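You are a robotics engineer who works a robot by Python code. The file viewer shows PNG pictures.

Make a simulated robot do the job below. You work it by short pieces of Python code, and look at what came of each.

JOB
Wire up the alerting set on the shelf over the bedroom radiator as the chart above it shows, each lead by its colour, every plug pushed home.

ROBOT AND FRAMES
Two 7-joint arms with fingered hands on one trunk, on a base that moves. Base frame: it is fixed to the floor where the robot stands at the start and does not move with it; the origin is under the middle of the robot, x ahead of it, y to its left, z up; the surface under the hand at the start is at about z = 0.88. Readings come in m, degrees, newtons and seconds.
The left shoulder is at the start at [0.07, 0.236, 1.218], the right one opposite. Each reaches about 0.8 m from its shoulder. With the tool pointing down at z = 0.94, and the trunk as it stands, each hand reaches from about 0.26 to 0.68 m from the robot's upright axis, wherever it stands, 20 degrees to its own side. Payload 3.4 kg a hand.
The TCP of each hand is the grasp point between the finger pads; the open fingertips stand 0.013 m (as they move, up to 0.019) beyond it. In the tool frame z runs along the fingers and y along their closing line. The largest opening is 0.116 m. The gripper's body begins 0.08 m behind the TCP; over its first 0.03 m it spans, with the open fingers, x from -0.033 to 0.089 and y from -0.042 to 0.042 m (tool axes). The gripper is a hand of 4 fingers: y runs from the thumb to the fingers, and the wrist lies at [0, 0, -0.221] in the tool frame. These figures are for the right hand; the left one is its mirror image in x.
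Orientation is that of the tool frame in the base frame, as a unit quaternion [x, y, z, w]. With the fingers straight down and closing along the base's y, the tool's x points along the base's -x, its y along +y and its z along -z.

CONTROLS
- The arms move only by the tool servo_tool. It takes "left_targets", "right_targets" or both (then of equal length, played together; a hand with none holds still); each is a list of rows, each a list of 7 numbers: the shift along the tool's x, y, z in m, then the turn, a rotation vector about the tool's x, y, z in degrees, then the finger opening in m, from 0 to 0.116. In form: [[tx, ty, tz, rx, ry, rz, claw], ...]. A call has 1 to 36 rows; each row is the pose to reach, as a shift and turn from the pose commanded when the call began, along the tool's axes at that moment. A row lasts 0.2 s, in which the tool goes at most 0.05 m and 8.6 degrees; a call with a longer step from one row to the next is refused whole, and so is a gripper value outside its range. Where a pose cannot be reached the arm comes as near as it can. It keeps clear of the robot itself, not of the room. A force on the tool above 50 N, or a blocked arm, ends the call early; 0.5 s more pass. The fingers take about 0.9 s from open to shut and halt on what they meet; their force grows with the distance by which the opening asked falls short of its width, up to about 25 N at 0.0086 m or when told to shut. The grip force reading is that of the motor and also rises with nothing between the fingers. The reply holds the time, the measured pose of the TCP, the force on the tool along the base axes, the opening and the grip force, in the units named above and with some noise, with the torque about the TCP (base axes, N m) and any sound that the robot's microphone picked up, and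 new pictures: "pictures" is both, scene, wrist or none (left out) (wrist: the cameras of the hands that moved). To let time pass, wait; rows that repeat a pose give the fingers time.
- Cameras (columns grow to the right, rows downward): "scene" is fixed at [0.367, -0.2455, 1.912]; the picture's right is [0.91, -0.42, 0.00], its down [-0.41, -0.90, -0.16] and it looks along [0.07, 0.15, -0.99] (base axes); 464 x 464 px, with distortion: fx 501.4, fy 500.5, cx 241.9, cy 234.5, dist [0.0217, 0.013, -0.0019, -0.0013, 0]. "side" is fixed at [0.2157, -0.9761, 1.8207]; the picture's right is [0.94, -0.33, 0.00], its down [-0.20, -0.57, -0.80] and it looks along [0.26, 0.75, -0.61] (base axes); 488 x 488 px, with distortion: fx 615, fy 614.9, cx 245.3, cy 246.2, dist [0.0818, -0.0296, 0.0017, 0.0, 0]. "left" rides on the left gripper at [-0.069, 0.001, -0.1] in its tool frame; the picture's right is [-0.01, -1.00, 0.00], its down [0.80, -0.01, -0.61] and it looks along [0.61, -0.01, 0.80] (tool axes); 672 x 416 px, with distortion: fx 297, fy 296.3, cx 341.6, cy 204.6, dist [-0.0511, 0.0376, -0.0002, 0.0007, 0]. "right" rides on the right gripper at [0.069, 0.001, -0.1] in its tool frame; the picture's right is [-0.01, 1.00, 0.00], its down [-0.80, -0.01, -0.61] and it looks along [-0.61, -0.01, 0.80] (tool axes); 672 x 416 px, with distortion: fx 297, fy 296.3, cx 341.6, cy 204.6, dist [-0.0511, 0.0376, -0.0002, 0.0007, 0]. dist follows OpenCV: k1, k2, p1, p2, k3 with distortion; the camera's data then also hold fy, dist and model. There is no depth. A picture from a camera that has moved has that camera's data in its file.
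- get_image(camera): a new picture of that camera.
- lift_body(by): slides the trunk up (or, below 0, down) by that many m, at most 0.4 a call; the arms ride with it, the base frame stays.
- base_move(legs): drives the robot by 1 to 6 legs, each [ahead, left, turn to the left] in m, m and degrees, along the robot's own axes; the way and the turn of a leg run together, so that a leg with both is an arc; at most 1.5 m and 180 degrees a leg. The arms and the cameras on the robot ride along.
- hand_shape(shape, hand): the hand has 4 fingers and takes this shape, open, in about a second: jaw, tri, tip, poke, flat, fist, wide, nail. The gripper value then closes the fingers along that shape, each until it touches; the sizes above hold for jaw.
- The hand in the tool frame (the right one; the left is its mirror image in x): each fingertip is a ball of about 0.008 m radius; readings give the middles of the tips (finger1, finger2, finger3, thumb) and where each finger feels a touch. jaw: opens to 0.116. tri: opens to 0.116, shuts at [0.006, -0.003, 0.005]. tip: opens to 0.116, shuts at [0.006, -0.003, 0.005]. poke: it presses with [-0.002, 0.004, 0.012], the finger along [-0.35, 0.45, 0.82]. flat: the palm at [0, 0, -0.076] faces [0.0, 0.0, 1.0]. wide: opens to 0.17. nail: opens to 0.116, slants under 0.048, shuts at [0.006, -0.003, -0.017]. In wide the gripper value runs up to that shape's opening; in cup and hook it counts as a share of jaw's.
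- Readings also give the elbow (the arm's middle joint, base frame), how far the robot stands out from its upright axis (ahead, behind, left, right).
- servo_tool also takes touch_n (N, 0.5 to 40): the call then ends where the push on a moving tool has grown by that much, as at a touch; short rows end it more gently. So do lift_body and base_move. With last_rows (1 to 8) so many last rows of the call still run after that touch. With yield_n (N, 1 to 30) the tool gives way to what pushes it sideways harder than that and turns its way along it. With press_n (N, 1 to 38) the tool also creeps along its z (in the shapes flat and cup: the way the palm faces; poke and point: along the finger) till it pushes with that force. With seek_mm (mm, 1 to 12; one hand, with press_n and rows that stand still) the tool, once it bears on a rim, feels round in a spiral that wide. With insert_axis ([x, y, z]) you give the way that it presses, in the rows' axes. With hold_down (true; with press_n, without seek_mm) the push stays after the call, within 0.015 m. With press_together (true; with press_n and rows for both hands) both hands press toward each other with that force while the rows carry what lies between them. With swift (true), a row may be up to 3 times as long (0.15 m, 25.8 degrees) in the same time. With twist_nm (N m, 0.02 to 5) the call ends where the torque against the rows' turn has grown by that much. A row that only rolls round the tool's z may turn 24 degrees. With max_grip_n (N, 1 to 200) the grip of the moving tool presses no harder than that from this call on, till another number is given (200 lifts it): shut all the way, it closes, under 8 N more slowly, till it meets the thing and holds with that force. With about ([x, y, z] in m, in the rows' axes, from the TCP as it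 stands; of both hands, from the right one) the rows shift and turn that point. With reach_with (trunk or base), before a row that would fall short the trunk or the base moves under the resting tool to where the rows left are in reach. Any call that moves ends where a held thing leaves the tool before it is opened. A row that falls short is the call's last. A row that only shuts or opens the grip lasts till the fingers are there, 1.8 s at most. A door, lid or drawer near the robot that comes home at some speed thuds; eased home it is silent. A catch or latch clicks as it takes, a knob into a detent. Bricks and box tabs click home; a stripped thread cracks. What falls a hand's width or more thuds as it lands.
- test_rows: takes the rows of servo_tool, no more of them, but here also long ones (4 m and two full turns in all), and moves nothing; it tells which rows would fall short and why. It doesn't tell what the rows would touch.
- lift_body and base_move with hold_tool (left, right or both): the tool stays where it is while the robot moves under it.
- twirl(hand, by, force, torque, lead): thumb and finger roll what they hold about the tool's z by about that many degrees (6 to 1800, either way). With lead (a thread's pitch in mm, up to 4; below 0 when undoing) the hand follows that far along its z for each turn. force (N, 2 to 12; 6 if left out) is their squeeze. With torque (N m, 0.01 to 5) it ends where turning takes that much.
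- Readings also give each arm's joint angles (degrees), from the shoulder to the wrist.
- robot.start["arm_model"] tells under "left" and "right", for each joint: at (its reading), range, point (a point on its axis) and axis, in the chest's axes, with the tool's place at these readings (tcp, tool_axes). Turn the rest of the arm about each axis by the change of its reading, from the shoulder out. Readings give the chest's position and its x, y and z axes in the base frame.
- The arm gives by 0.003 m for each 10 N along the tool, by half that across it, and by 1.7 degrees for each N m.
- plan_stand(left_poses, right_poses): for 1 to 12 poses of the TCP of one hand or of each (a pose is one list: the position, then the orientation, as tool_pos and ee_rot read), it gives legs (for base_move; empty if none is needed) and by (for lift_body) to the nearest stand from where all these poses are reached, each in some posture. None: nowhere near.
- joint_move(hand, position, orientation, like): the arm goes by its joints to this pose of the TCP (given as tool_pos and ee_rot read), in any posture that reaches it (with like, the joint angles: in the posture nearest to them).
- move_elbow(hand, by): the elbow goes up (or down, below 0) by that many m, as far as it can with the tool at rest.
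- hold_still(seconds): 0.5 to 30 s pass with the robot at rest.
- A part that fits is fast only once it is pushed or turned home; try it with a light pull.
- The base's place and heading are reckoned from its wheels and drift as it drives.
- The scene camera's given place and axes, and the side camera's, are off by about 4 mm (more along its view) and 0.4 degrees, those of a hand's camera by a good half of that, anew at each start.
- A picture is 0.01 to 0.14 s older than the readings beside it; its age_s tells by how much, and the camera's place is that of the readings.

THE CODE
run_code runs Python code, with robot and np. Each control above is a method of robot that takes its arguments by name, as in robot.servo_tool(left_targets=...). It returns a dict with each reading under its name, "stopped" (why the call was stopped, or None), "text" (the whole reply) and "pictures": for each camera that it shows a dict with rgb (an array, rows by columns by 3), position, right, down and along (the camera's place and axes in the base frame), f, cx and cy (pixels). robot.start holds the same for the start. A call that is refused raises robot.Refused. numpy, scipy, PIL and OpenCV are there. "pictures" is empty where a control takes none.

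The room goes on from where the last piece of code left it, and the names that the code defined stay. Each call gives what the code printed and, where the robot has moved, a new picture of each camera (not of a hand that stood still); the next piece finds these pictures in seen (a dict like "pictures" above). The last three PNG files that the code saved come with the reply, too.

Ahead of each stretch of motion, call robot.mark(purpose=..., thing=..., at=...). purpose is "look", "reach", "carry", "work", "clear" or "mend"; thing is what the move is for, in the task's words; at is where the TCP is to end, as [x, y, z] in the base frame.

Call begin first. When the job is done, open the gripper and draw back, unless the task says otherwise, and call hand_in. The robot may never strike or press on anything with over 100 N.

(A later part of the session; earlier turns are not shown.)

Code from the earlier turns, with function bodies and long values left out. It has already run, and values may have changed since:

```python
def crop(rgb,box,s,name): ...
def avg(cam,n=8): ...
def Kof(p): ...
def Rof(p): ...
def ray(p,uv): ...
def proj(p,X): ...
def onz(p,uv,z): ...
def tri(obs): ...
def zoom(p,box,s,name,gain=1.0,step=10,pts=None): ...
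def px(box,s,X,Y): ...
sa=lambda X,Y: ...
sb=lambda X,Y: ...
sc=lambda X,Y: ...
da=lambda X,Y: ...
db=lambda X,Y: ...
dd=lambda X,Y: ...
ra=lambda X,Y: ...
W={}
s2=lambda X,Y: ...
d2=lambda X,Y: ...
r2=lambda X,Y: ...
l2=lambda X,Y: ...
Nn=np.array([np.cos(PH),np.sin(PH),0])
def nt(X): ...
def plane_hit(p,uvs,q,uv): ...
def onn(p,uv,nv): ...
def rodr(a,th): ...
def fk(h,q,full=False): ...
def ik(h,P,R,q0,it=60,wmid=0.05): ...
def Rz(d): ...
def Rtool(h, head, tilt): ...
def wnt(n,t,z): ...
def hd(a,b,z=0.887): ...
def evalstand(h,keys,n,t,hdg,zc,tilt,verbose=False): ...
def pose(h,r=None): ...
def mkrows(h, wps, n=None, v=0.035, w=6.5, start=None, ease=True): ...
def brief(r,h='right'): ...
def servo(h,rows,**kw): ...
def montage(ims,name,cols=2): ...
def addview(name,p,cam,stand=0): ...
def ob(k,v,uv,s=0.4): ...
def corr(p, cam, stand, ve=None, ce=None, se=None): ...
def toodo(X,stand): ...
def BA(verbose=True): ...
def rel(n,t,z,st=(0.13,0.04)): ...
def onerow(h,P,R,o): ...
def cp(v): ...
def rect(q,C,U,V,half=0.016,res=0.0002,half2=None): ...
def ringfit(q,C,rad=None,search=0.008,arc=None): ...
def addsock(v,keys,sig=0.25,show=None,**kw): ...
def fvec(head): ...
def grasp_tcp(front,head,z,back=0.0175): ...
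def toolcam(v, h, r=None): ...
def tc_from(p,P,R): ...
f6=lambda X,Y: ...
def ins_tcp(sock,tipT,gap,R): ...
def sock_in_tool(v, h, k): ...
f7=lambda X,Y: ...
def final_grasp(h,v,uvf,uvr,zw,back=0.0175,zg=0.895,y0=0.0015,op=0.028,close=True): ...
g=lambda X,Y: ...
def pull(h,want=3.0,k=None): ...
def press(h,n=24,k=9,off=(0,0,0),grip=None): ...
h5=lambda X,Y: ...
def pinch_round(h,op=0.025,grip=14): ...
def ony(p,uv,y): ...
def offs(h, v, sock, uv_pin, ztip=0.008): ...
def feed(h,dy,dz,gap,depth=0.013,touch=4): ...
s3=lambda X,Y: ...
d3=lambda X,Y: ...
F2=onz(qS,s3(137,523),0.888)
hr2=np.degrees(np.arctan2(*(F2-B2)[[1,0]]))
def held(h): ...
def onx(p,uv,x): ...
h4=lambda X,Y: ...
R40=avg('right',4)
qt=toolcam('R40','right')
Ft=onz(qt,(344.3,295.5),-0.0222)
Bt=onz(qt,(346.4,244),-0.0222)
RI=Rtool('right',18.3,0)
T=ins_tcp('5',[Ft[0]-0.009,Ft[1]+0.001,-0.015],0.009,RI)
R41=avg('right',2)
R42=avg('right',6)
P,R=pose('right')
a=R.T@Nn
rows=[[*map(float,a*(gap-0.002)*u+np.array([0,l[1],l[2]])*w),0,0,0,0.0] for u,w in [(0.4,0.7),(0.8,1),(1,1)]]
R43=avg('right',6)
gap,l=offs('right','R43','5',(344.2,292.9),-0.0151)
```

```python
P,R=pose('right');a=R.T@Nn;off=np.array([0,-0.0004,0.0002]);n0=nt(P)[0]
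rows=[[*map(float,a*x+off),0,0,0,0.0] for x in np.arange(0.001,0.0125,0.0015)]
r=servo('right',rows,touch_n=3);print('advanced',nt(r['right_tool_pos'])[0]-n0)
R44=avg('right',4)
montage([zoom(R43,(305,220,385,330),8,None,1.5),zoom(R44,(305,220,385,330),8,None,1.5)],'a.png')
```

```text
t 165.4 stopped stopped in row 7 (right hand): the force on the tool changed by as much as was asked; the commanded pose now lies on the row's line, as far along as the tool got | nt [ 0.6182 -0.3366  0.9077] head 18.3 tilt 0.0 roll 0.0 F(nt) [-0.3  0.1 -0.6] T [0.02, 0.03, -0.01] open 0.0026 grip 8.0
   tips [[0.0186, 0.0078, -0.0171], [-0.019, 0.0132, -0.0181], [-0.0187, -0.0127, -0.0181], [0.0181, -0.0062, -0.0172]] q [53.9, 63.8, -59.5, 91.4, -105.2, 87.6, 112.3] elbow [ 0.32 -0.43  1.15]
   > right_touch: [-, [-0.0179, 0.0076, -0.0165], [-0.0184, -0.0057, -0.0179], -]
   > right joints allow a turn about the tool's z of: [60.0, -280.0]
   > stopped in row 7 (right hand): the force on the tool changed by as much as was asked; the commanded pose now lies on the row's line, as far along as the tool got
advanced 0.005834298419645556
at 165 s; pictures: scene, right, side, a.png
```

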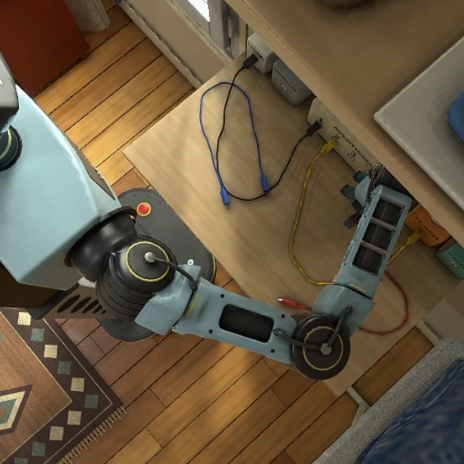

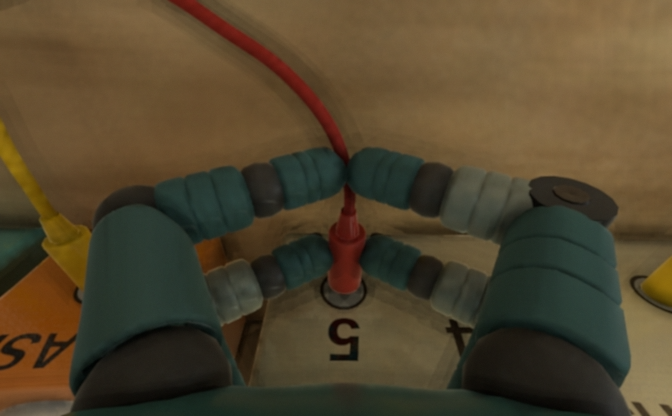

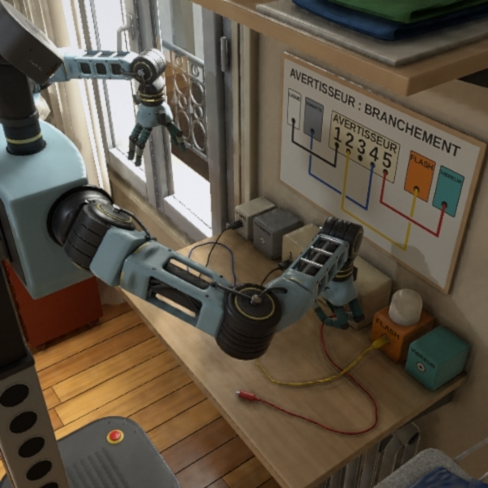

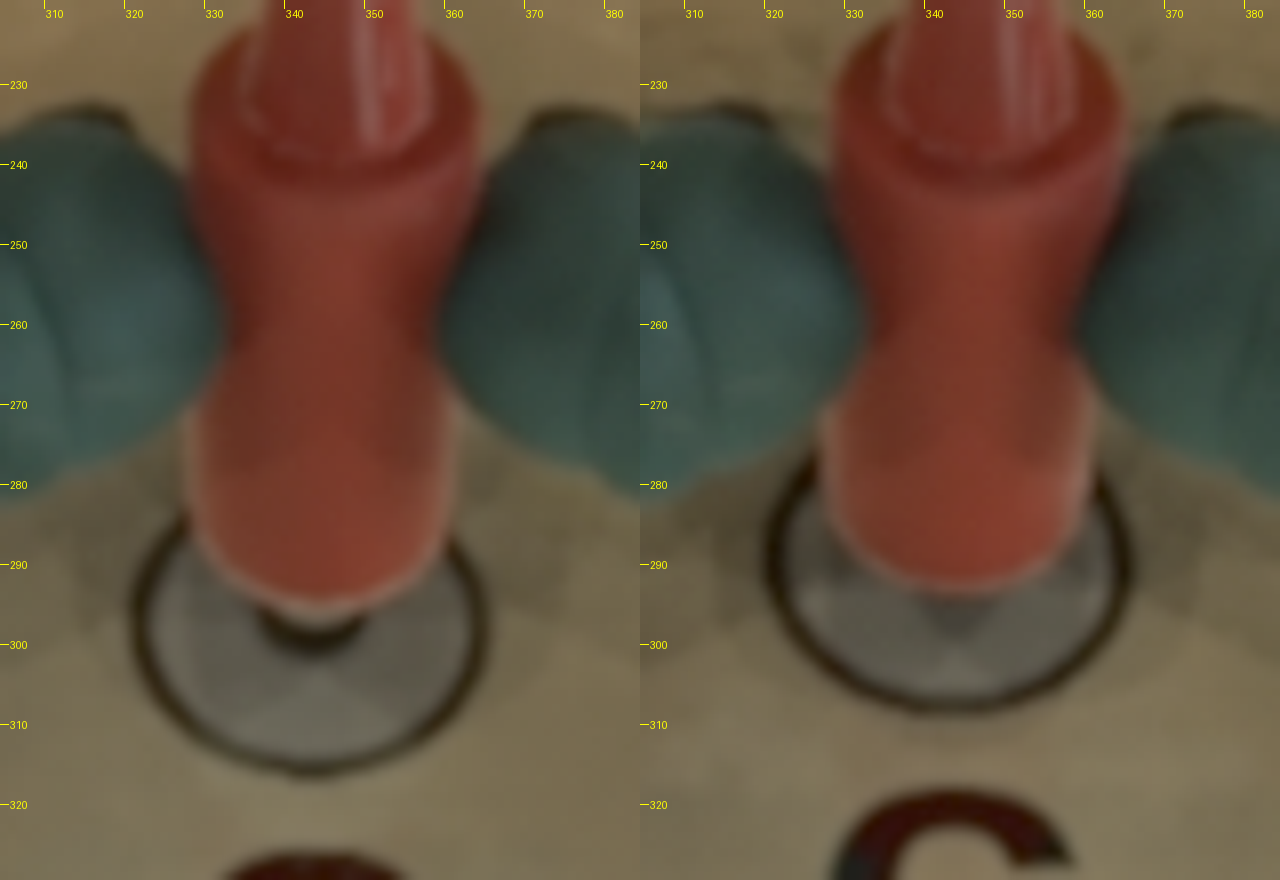

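```python
r=servo('right',[[0,-0.0002,0.0009,0,0,0,0.0]]*2,max_grip_n=20)
R45=avg('right',2)
if held('right'): r=press('right',20,9)
R46=avg('right',3)
montage([zoom(R45,(305,220,385,330),8,None,1.5),zoom(R46,(305,220,385,330),8,None,1.5)],'a.png')
```

```text
t 166.2 stopped None | nt [ 0.6184 -0.3367  0.9066] head 18.3 tilt 0.0 roll 0.0 F(nt) [-2.  -1.5  0.1] T [0.01, -0.02, -0.02] open 0.0015 grip 20.2
   tips [[0.0193, 0.0057, -0.0187], [-0.0186, 0.0125, -0.0174], [-0.0194, -0.0114, -0.0183], [0.0191, -0.0058, -0.0195]] q [53.8, 63.7, -59.6, 91.3, -105.3, 87.5, 112.4] elbow [ 0.33 -0.43  1.15]
   > right_touch: [-, [-0.0183, 0.0073, -0.0171], [-0.0185, -0.0053, -0.017], -]
   > right joints allow a turn about the tool's z of: [60.0, -280.0]
t 168.2 stopped None | nt [ 0.625  -0.3375  0.9061] head 18.3 tilt 0.1 roll -0.1 F(nt) [-15.1   0.9  -0.6] T [0.08, -0.26, 0.1] open 0.0016 grip 20.2
   tips [[0.0193, 0.0057, -0.0187], [-0.0186, 0.0125, -0.0174], [-0.0194, -0.0114, -0.0183], [0.0191, -0.0058, -0.0195]] q [54.8, 61.5, -59.7, 88.1, -106.1, 88.0, 111.0] elbow [ 0.34 -0.43  1.14]
   > left_mean force: [-0.14, -0.08, 0.07]
   > right_mean force: [-8.84, -2.38, 0.53]
   > right_touch: [-, [-0.0185, 0.0068, -0.0168], [-0.0186, -0.0065, -0.0172], -]
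   > right joints allow a turn about the tool's z of: [60.0, -280.0]
   > heard: snap
at 168 s; pictures: scene, right, side, a.png
```

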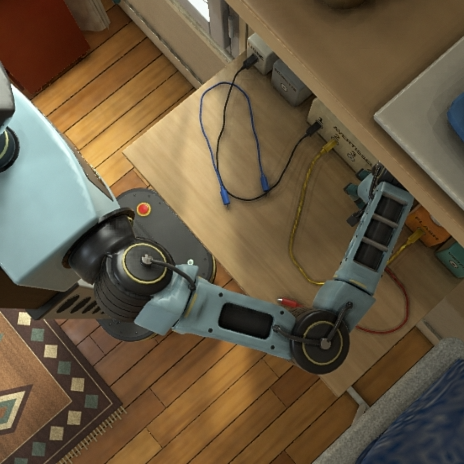

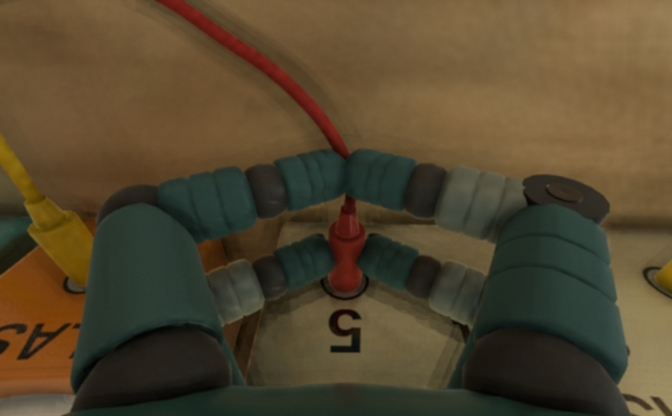

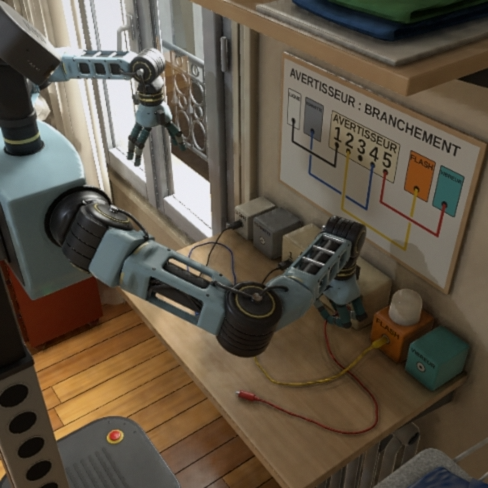

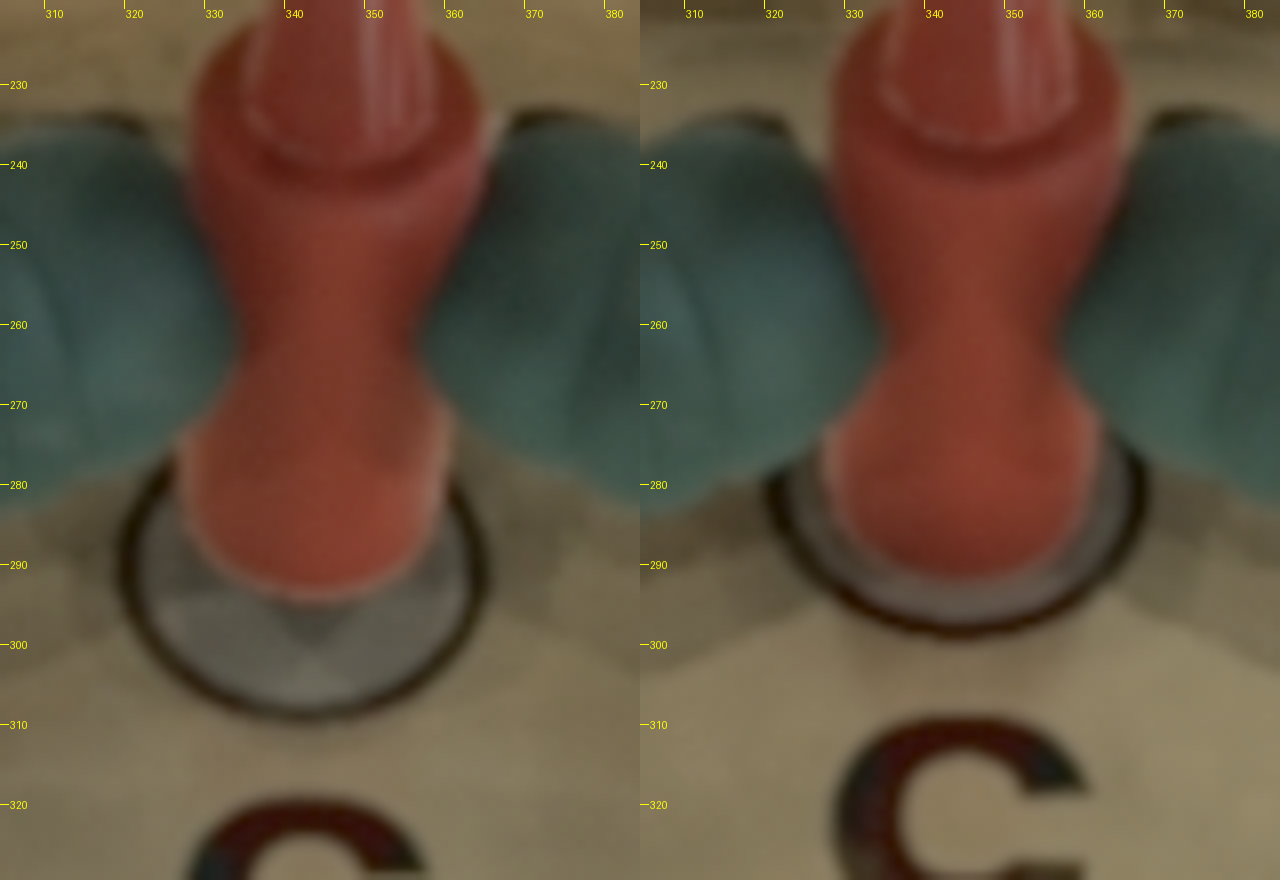

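```python
r=pull('right',3.0)
R47=avg('right',3);D6=avg('side',6)
montage([zoom(R47,(305,220,385,330),6,None,1.5),zoom(D6,(225,335,395,445),6,None,1.4)],'b.png',1)
ok=nt(r['right_contact_force'])[0]>0.5 and nt(r['right_tool_pos'])[0]>0.6222
print(ok)
if ok:
    P,R=pose('right')
    robot.mark(purpose="clear",thing="red lead's plug in socket 5",at=[float(a) for a in P-0.012*Nn+[0,0,0.028]])
    r=servo('right',[[0,0,0,0,0,0,0.026]])
    G=grasp_tcp(F2,hr2,0.872,back=0.019)
    robot.mark(purpose="reach",thing="red lead's other plug",at=[float(a) for a in G])
    P,R=pose('right')
    rows=mkrows('right',[(P-0.014*Nn+[0,0,0.026],Rtool('right',19,0),0.026),((P+G)/2+[0,0,0.046],Rtool('right',80,0),0.026),(G+[0,0,0.024],Rtool('right',hr2,0),0.026)],v=0.035,w=7)
    tx=robot.test_rows(right_targets=rows)['text'];print(len(rows),tx)
    if tx.startswith('every'):
        r=servo('right',rows)
        R48=avg('right',6);addview('R48',R48,'right',1)
        zoom(R48,(260,110,440,300),5.5,'a.png',1.5,10)
```

```text
back 0.008411259489780016
t 169.5 stopped None | nt [ 0.6246 -0.3373  0.9053] head 18.2 tilt 0.0 roll 0.0 F(nt) [ 1.3  0.4 -0.2] T [-0.01, 0.04, -0.01] open 0.0016 grip 20.0
   tips [[0.0193, 0.0057, -0.0187], [-0.0186, 0.0125, -0.0174], [-0.0194, -0.0114, -0.0183], [0.0191, -0.0058, -0.0195]] q [54.4, 62.5, -59.5, 89.6, -105.7, 87.9, 111.7] elbow [ 0.33 -0.43  1.15]
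   > left_mean force: [-0.05, 0.05, -0.03]
   > right_mean force: [0.74, -0.13, -0.74]
   > right_touch: [-, [-0.0174, 0.0067, -0.0172], [-0.0184, -0.0066, -0.0165], -]
   > right joints allow a turn about the tool's z of: [60.0, -280.0]
True
t 170.6 stopped None | nt [ 0.6232 -0.3366  0.9062] head 18.3 tilt -0.1 roll 0.0 F(nt) [-0.7 -0.1 -0.5] T [-0.03, 0.03, 0.01] open 0.0267 grip 0.0
   tips [[0.0194, 0.0221, -0.0173], [-0.0186, 0.0229, -0.0175], [-0.0188, -0.0207, -0.0176], [0.0192, -0.0204, -0.0165]] q [54.3, 62.6, -59.5, 89.8, -105.6, 87.9, 111.8] elbow [ 0.33 -0.43  1.15]
   > left_mean force: [-0.02, 0.22, 0.06]
   > right_mean force: [0.84, 0.18, -0.13]
   > right joints allow a turn about the tool's z of: [60.0, -280.0]
22 every row is in reach
right fingertips at the last pose, as now bent (base frame): [[0.478, -0.298, 0.911], [0.45, -0.272, 0.911], [0.479, -0.24, 0.911], [0.507, -0.266, 0.911]]
t 175.5 stopped None | nt [ 0.3812 -0.3949  0.8944] head 137.7 tilt -0.1 roll -0.4 F(nt) [ 0.6 -0.2 -0.2] T [0.0, -0.01, -0.01] open 0.0262 grip 0.0
   tips [[0.0193, 0.0208, -0.0169], [-0.0189, 0.0212, -0.0177], [-0.0188, -0.0207, -0.0176], [0.0181, -0.021, -0.0173]] q [40.4, 117.0, -75.9, 133.2, -96.6, 52.6, -9.6] elbow [ 0.14 -0.45  1.3 ]
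   > right joints allow a turn about the tool's z of: [180.0, -160.0]
at 176 s; pictures: scene, right, side, b.png, a.png
```

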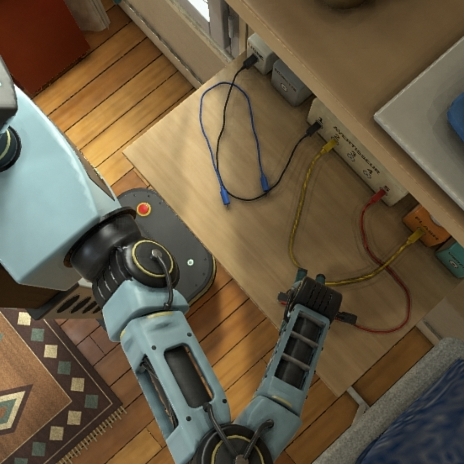

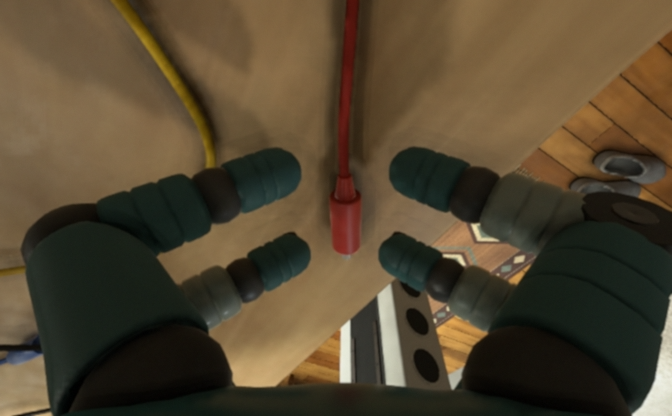

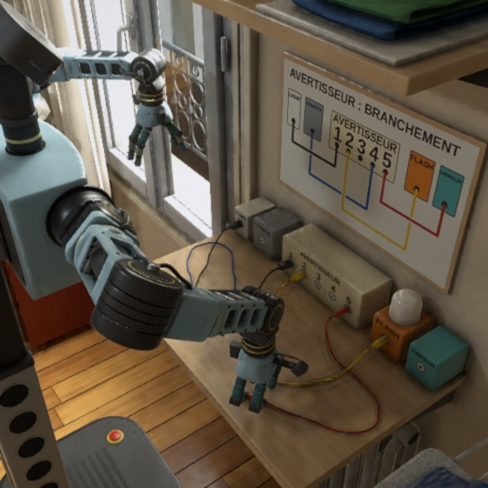

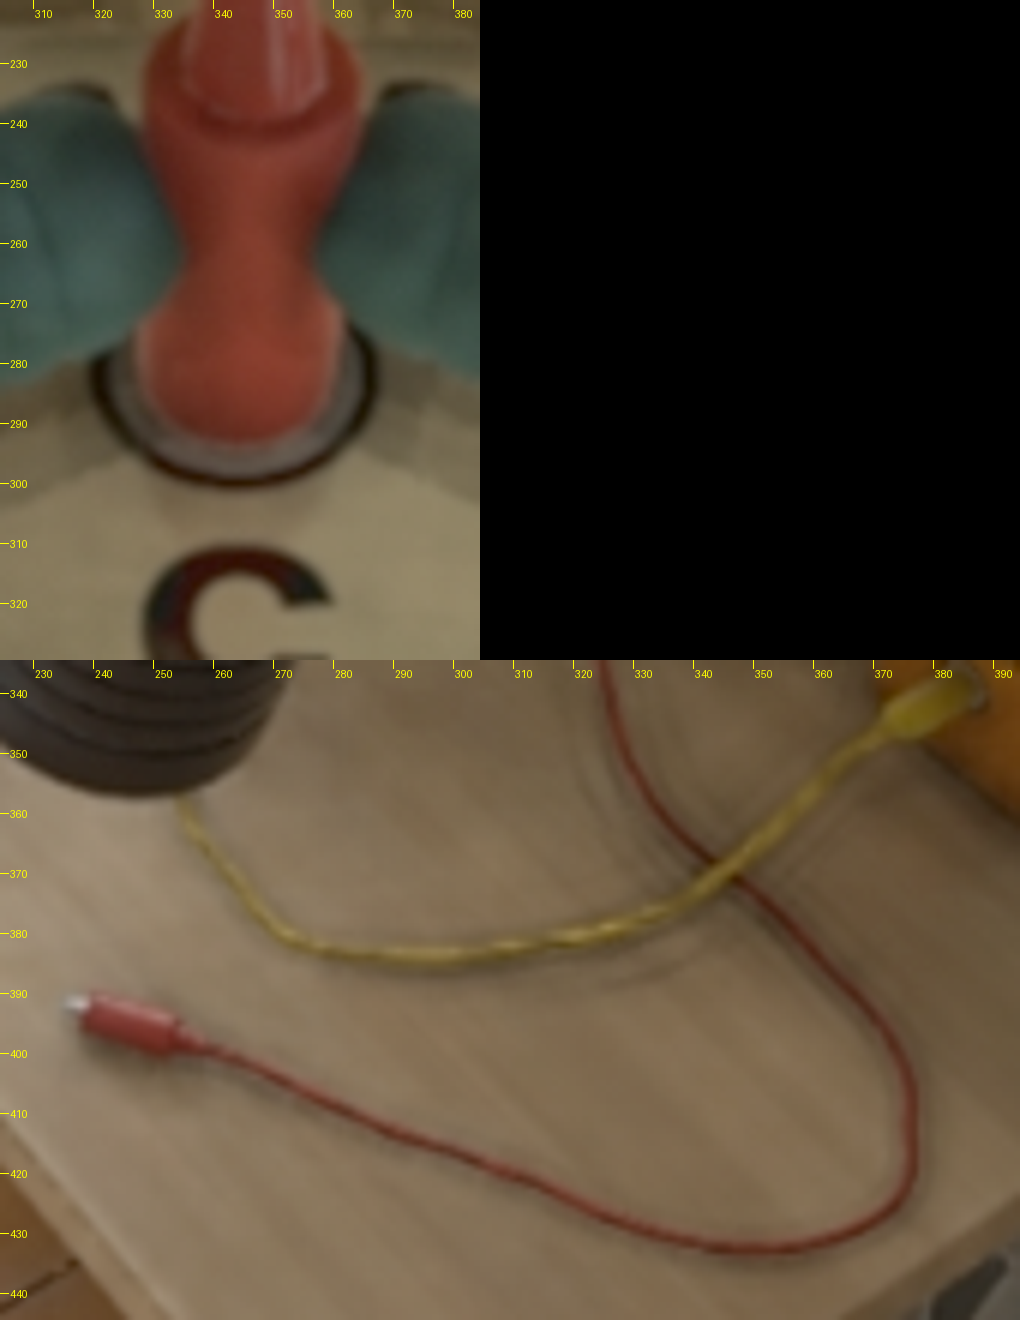

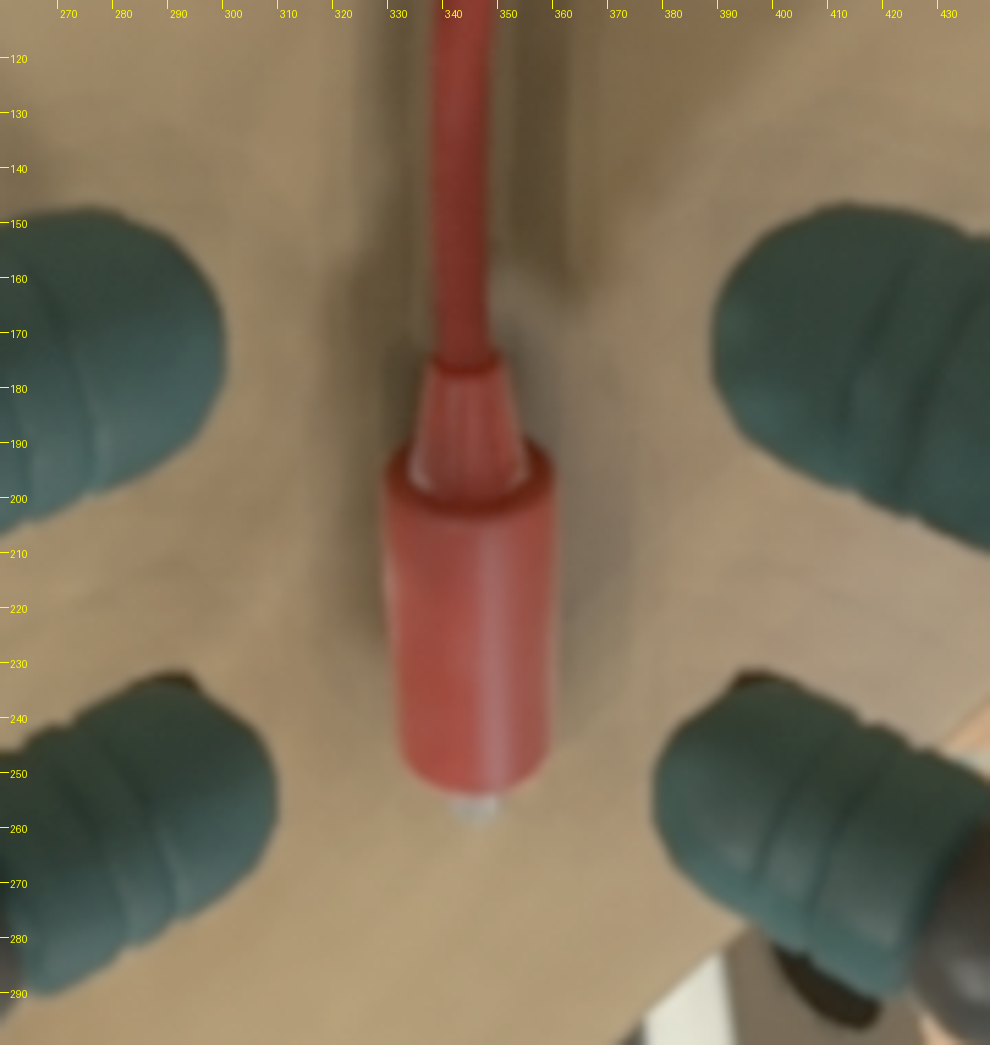

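```python
rows=final_grasp('right','R48',(345.8,253.7),(344.8,204.5),0.8937,zg=0.8728,op=0.026,close=False,back=0.019)[:-1]
r=servo('right',rows)
r=servo('right',[[0,0,0,0,0,0,0.026]]*3+[[0,0,0,0,0,0,0.0]]*5,press_n=4,max_grip_n=8)
R49=avg('right',4);addview('R49',R49,'right',1)
zoom(R49,(260,140,440,330),5.5,'a.png',1.5,10)
RI=Rtool('right',18.0,0);T=ins_tcp('VIB',[-0.0475,0.002,-0.015],0.007,RI);P,R=pose('right')
rows=mkrows('right',[(P+[0,0,0.03],Rtool('right',135,0),0.0),(wnt(0.47,-0.44,0.935),Rtool('right',85,0),0.0),(wnt(0.56,-0.52,0.92),Rtool('right',32,0),0.0),(T,RI,0.0),(T+0.022*Nn,RI,0.0)],v=0.024,w=7)
print(len(rows),robot.test_rows(right_targets=rows)['text'])
```

```text
front [-0.0376  0.0018  0.0007] rear [-0.0082  0.0012  0.0007] len 0.029445682602549022 yaw -1.108988852042431 shift [ 0.0004 -0.0005] 0.021599999999999953
t 176.8 stopped None | nt [ 0.3813 -0.3964  0.8725] head 138.9 tilt 0.1 roll -0.3 F(nt) [ 0.5 -0.8  0.4] T [0.0, 0.03, 0.03] open 0.0262 grip 0.1
   tips [[0.0193, 0.0208, -0.0169], [-0.0189, 0.0212, -0.0177], [-0.0188, -0.0207, -0.0176], [0.0189, -0.0203, -0.0173]] q [38.6, 113.8, -77.6, 131.2, -99.9, 50.4, -8.7] elbow [ 0.15 -0.46  1.29]
   > right joints allow a turn about the tool's z of: [180.0, -160.0]
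t 179.0 stopped None | nt [ 0.381  -0.3956  0.8708] head 138.8 tilt -0.1 roll -0.3 F(nt) [0.1 0.4 3.7] T [-0.03, -0.03, -0.03] open 0.002 grip 8.8
   tips [[0.0184, 0.0082, -0.0166], [-0.0191, 0.0131, -0.0188], [-0.0185, -0.0126, -0.0188], [0.0191, -0.0058, -0.0173]] q [38.4, 113.5, -77.8, 131.0, -100.6, 50.1, -8.3] elbow [ 0.16 -0.46  1.29]
   > left_mean force: [0.1, 0.11, -0.1]
   > right_mean force: [0.14, -0.04, 3.43]
   > right_touch: [[0.018, 0.0038, -0.0115], [-0.0186, 0.0065, -0.017], [-0.0186, -0.0076, -0.0172], [0.0154, -0.002, -0.011]]
   > right joints allow a turn about the tool's z of: [180.0, -160.0]
23 every row is in reach
right fingertips at the last pose, as now bent (base frame): [[0.736, -0.33, 0.923], [0.771, -0.315, 0.923], [0.779, -0.338, 0.923], [0.741, -0.344, 0.923]]
at 183 s; pictures: scene, right, side, a.png
```

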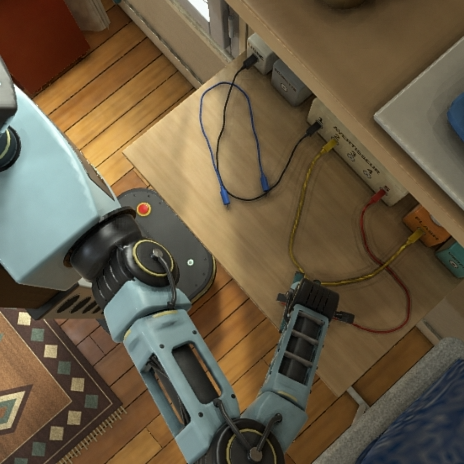

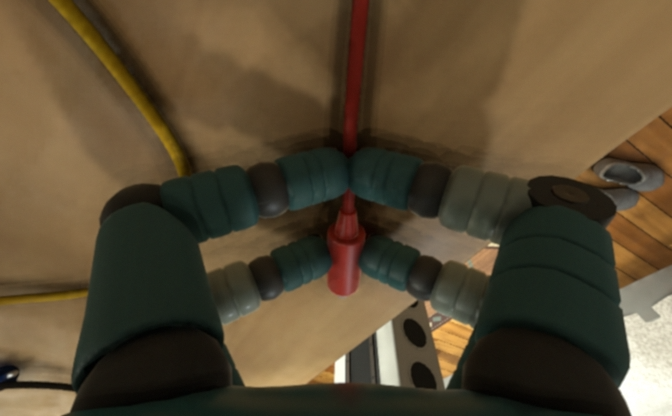

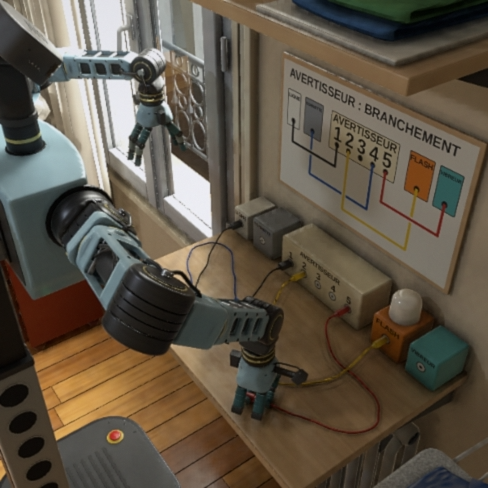

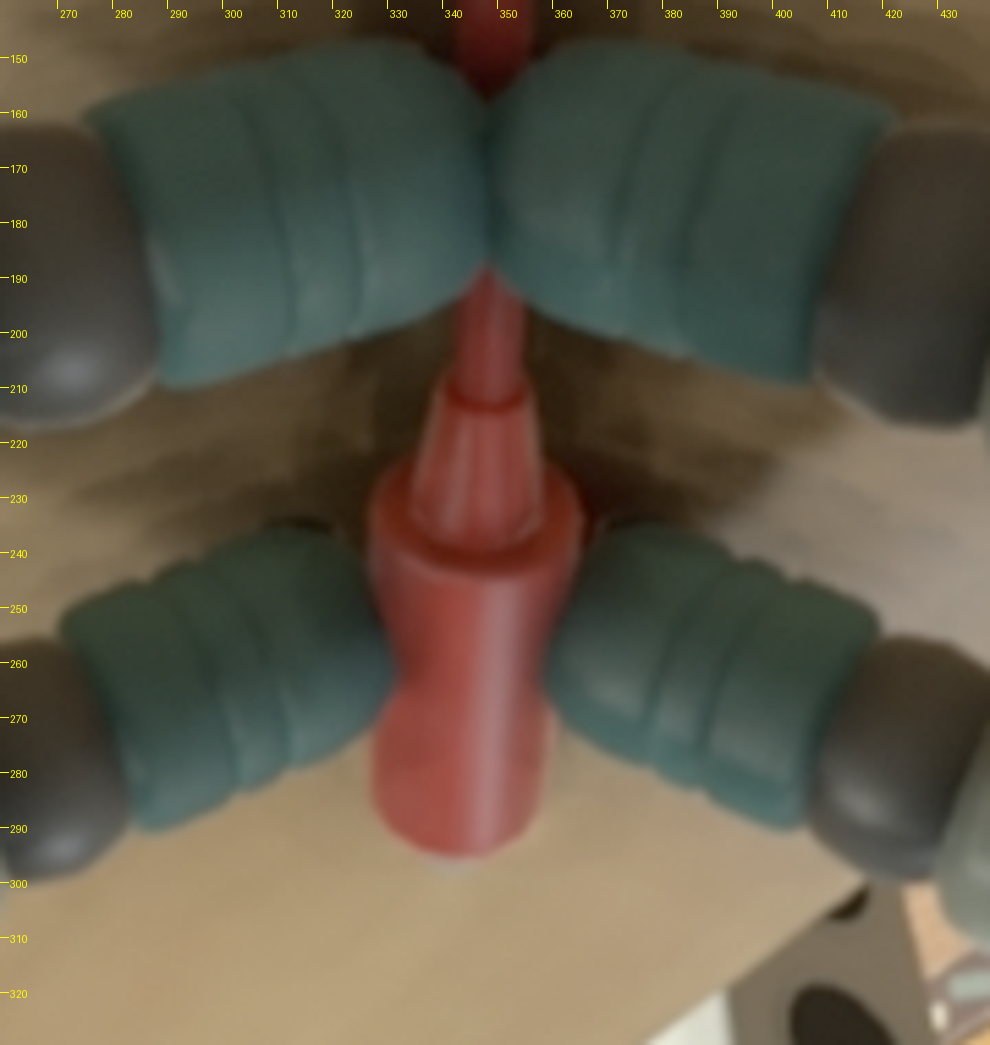

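```python
RI=Rtool('right',19.0,0);T=ins_tcp('VIB',[-0.0470,0.0025,-0.015],0.005,RI)
robot.mark(purpose="carry",thing="red lead's plug to the VIBREUR socket",at=[float(a) for a in T])
r=servo('right',[[0,0,-z,0,0,0,0.0] for z in [0.004,0.012,0.023]])
if held('right'):
    rows=mkrows('right',[(wnt(0.41,-0.40,0.925),Rtool('right',120,0),0.0),(wnt(0.49,-0.44,0.935),Rtool('right',72,0),0.0),(wnt(0.565,-0.522,0.918),Rtool('right',28,0),0.0),(T,RI,0.0)],v=0.024,w=7)
    r=servo('right',rows)
R50=avg('right',6);addview('R50',R50,'right',1)
zoom(R50,(295,200,395,340),7,'a.png',1.6)
```

```text
t 184.7 stopped None | nt [ 0.3816 -0.3951  0.8933] head 138.8 tilt -0.1 roll -0.3 F(nt) [-0.8 -0.3 -0.7] T [0.02, -0.02, -0.04] open 0.0013 grip 8.0
   tips [[0.0188, 0.0081, -0.0184], [-0.0192, 0.0122, -0.0182], [-0.0193, -0.0118, -0.0182], [0.0196, -0.0064, -0.018]] q [39.7, 117.0, -75.5, 133.2, -96.4, 52.3, -10.6] elbow [ 0.15 -0.46  1.3 ]
   > right_touch: [-, [-0.0181, 0.0067, -0.0162], [-0.0201, -0.0069, -0.0165], -]
   > right joints allow a turn about the tool's z of: [180.0, -160.0]
t 189.7 stopped None | nt [ 0.6101 -0.5392  0.9059] head 19.1 tilt 0.1 roll 0.1 F(nt) [ 0.4  0.1 -0.6] T [-0.02, 0.02, 0.0] open 0.0008 grip 8.5
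   tips [[0.0195, 0.0069, -0.0177], [-0.0192, 0.0122, -0.0182], [-0.0193, -0.0118, -0.0182], [0.0196, -0.0064, -0.018]] q [54.6, 66.5, -54.1, 56.7, -102.6, 84.8, 74.2] elbow [ 0.32 -0.44  1.16]
   > right_touch: [-, [-0.0183, 0.0071, -0.0165], [-0.0192, -0.0073, -0.0163], -]
   > right joints allow a turn about the tool's z of: [100.0, -240.0]
at 193 s; pictures: scene, right, side, a.png
```

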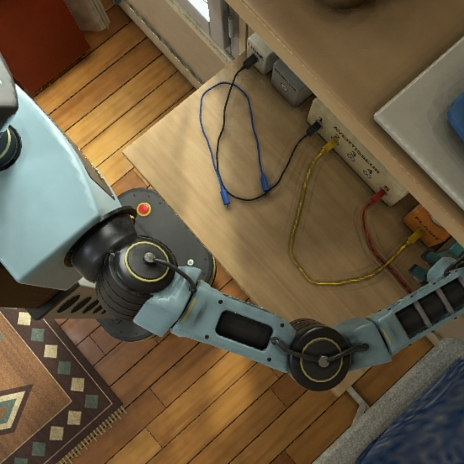

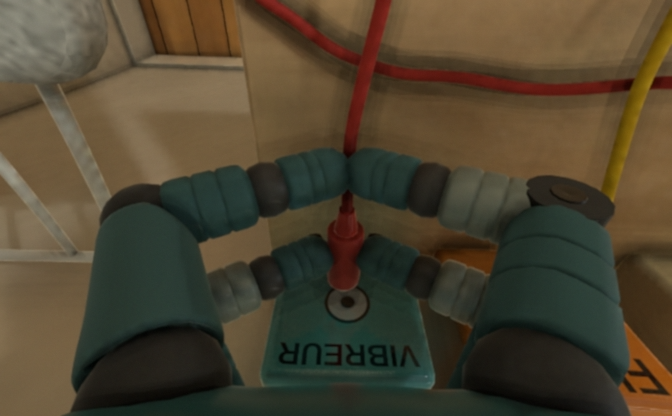

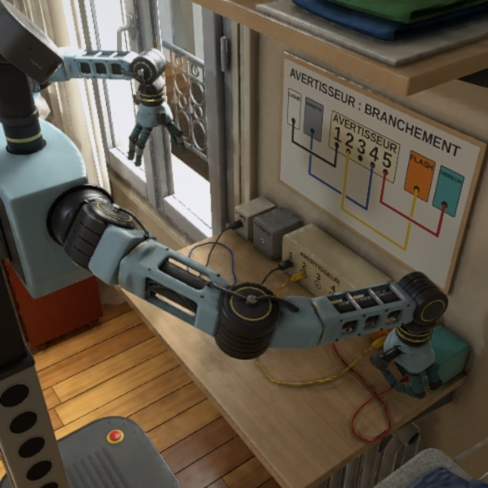

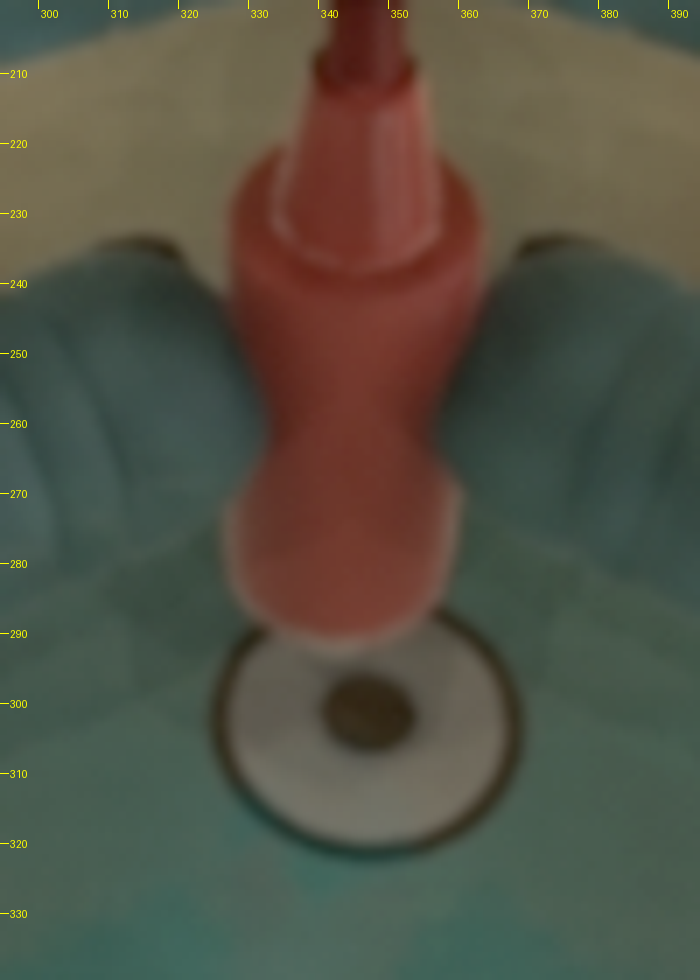

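```python
W['VIB']=W['VIB']+0.0018*Nn
gap,l=offs('right','R50','VIB',(342.3,289.0),-0.0135)
P,R=pose('right');a=R.T@Nn
robot.mark(purpose="work",thing="red lead's plug into the VIBREUR socket",at=[float(x) for x in ins_tcp('VIB',[-0.0385,0.001,-0.014],0,RI)])
rows=[[*map(float,a*(gap-0.0025)*u+np.array([0,l[1],l[2]+0.0004])*w),0,0,0,0.0] for u,w in [(0.5,0.8),(1,1)]]
r=servo('right',rows)
R51=avg('right',3);addview('R51',R51,'right',1)
gap,l=offs('right','R51','VIB',(342.3,289.0),-0.0135)
zoom(R51,(295,200,395,340),7,'a.png',1.6)
```

```text
R50 VIB [347.03 301.94] [-1.    0.02  9.86] -0.308
socket [-0.0527  0.0023 -0.0156] pin [-0.0458  0.0001 -0.0135] gap 0.0069 off [-0.0001  0.0025 -0.0021]
t 195.3 stopped None | nt [ 0.6138 -0.5358  0.9065] head 19.2 tilt 0.1 roll -0.0 F(nt) [0.5 0.5 0.4] T [0.02, 0.02, -0.04] open 0.0009 grip 7.3
   tips [[0.0195, 0.0069, -0.0177], [-0.0192, 0.0122, -0.0182], [-0.0193, -0.0118, -0.0182], [0.0196, -0.0064, -0.018]] q [55.4, 65.7, -54.2, 56.2, -103.2, 85.1, 74.3] elbow [ 0.32 -0.44  1.16]
   > right_touch: [-, [-0.0178, 0.0057, -0.016], [-0.0184, -0.0063, -0.0154], -]
   > right joints allow a turn about the tool's z of: [100.0, -240.0]
R51 VIB [341.44 292.97] [-1.24 -0.11  9.88] -0.303
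socket [-0.0479 -0.0003 -0.0141] pin [-0.0458  0.0001 -0.0135] gap 0.0022 off [ 0.     -0.0003 -0.0006]
at 197 s; pictures: scene, right, side, a.png
```

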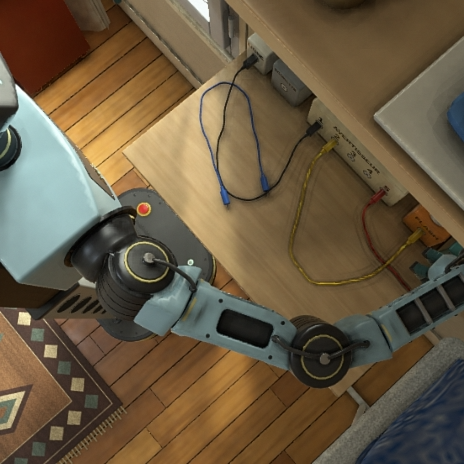

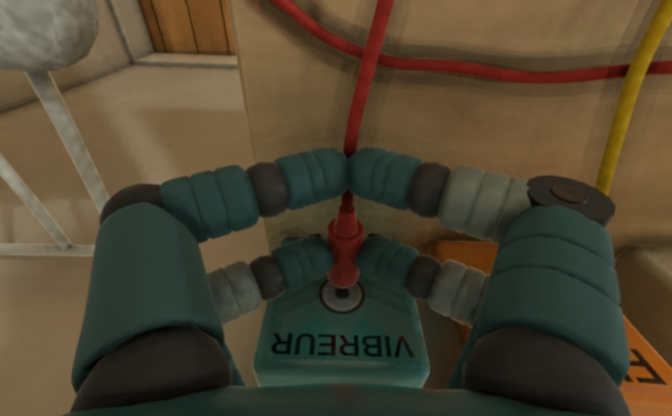

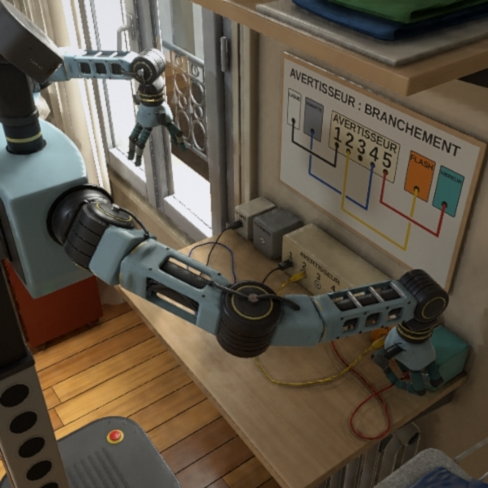

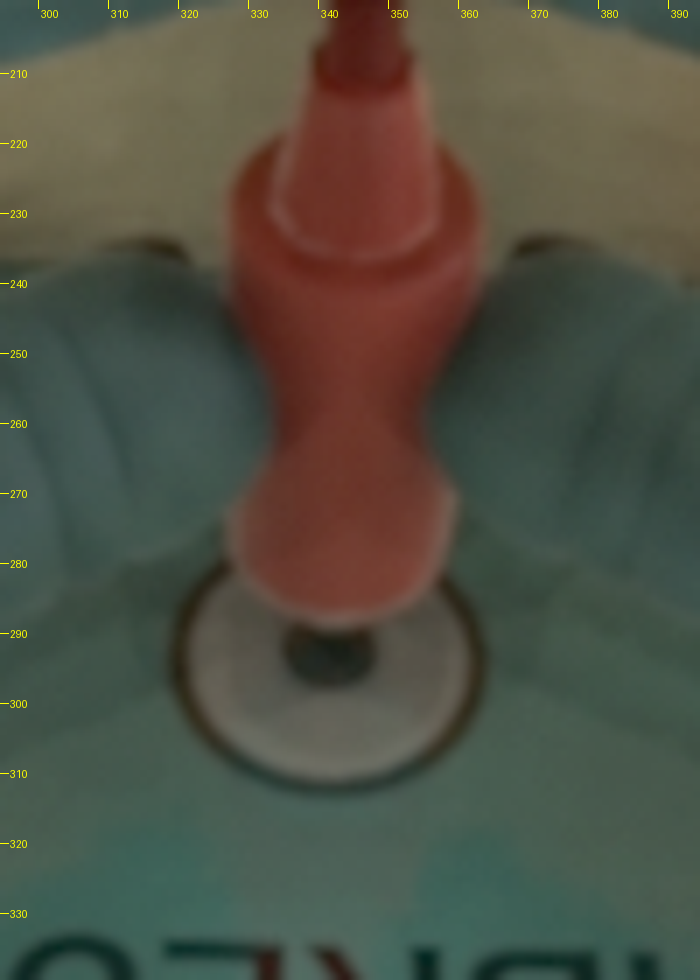

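```python
P,R=pose('right');G=P-0.02*Nn;G[2]=0.8735
robot.mark(purpose="mend",thing="red lead's plug, gripped anew",at=[float(x) for x in G])
d=R.T@(G-P)
rows=[[float(d[0]*a),float(d[1]*a),float(d[2]*b),0,0,0,0.0] for a,b in [(0.35,0.15),(0.75,0.42),(1,0.7),(1,0.9),(1,1)]]
r=servo('right',rows)
R52=avg('right',1)
r=servo('right',[[0,0,0,0,0,0,0.019]]*5,press_n=4)
R53=avg('right',3)
montage([zoom(R52,(280,140,410,340),5,None,1.6),zoom(R53,(280,140,410,340),5,None,1.6)],'a.png')
```

```text
t 199.7 stopped None | nt [ 0.592  -0.5362  0.8748] head 19.2 tilt -0.2 roll 0.2 F(nt) [-0.8  0.1  1. ] T [0.03, -0.03, -0.01] open 0.001 grip 5.1
   tips [[0.0195, 0.0075, -0.0179], [-0.0192, 0.0122, -0.0182], [-0.0193, -0.0118, -0.0182], [0.0193, -0.0063, -0.0168]] q [49.1, 68.3, -54.6, 59.5, -100.3, 80.2, 75.1] elbow [ 0.31 -0.45  1.16]
   > right_touch: [-, [-0.0189, 0.0058, -0.0158], [-0.0191, -0.0057, -0.0155], -]
   > right joints allow a turn about the tool's z of: [90.0, -240.0]
t 201.8 stopped None | nt [ 0.593  -0.5364  0.8718] head 19.2 tilt -0.1 roll 0.1 F(nt) [-0.6 -0.1  3.8] T [-0.02, 0.0, -0.03] open 0.0196 grip 0.1
   tips [[0.0182, 0.0178, -0.0179], [-0.0187, 0.0166, -0.0176], [-0.0192, -0.0185, -0.0174], [0.019, -0.0179, -0.0182]] q [48.9, 67.9, -54.7, 59.0, -100.4, 79.7, 75.0] elbow [ 0.31 -0.44  1.15]
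   > left_mean force: [0.04, 0.03, 0.36]
   > right_mean force: [-0.25, -0.13, 0.68]
   > right_touch: [-, [-0.0193, 0.0153, -0.0083], [-0.0196, -0.0148, -0.01], [0.0173, -0.0152, -0.0077]]
   > right joints allow a turn about the tool's z of: [90.0, -240.0]
at 202 s; pictures: scene, right, side, a.png
```

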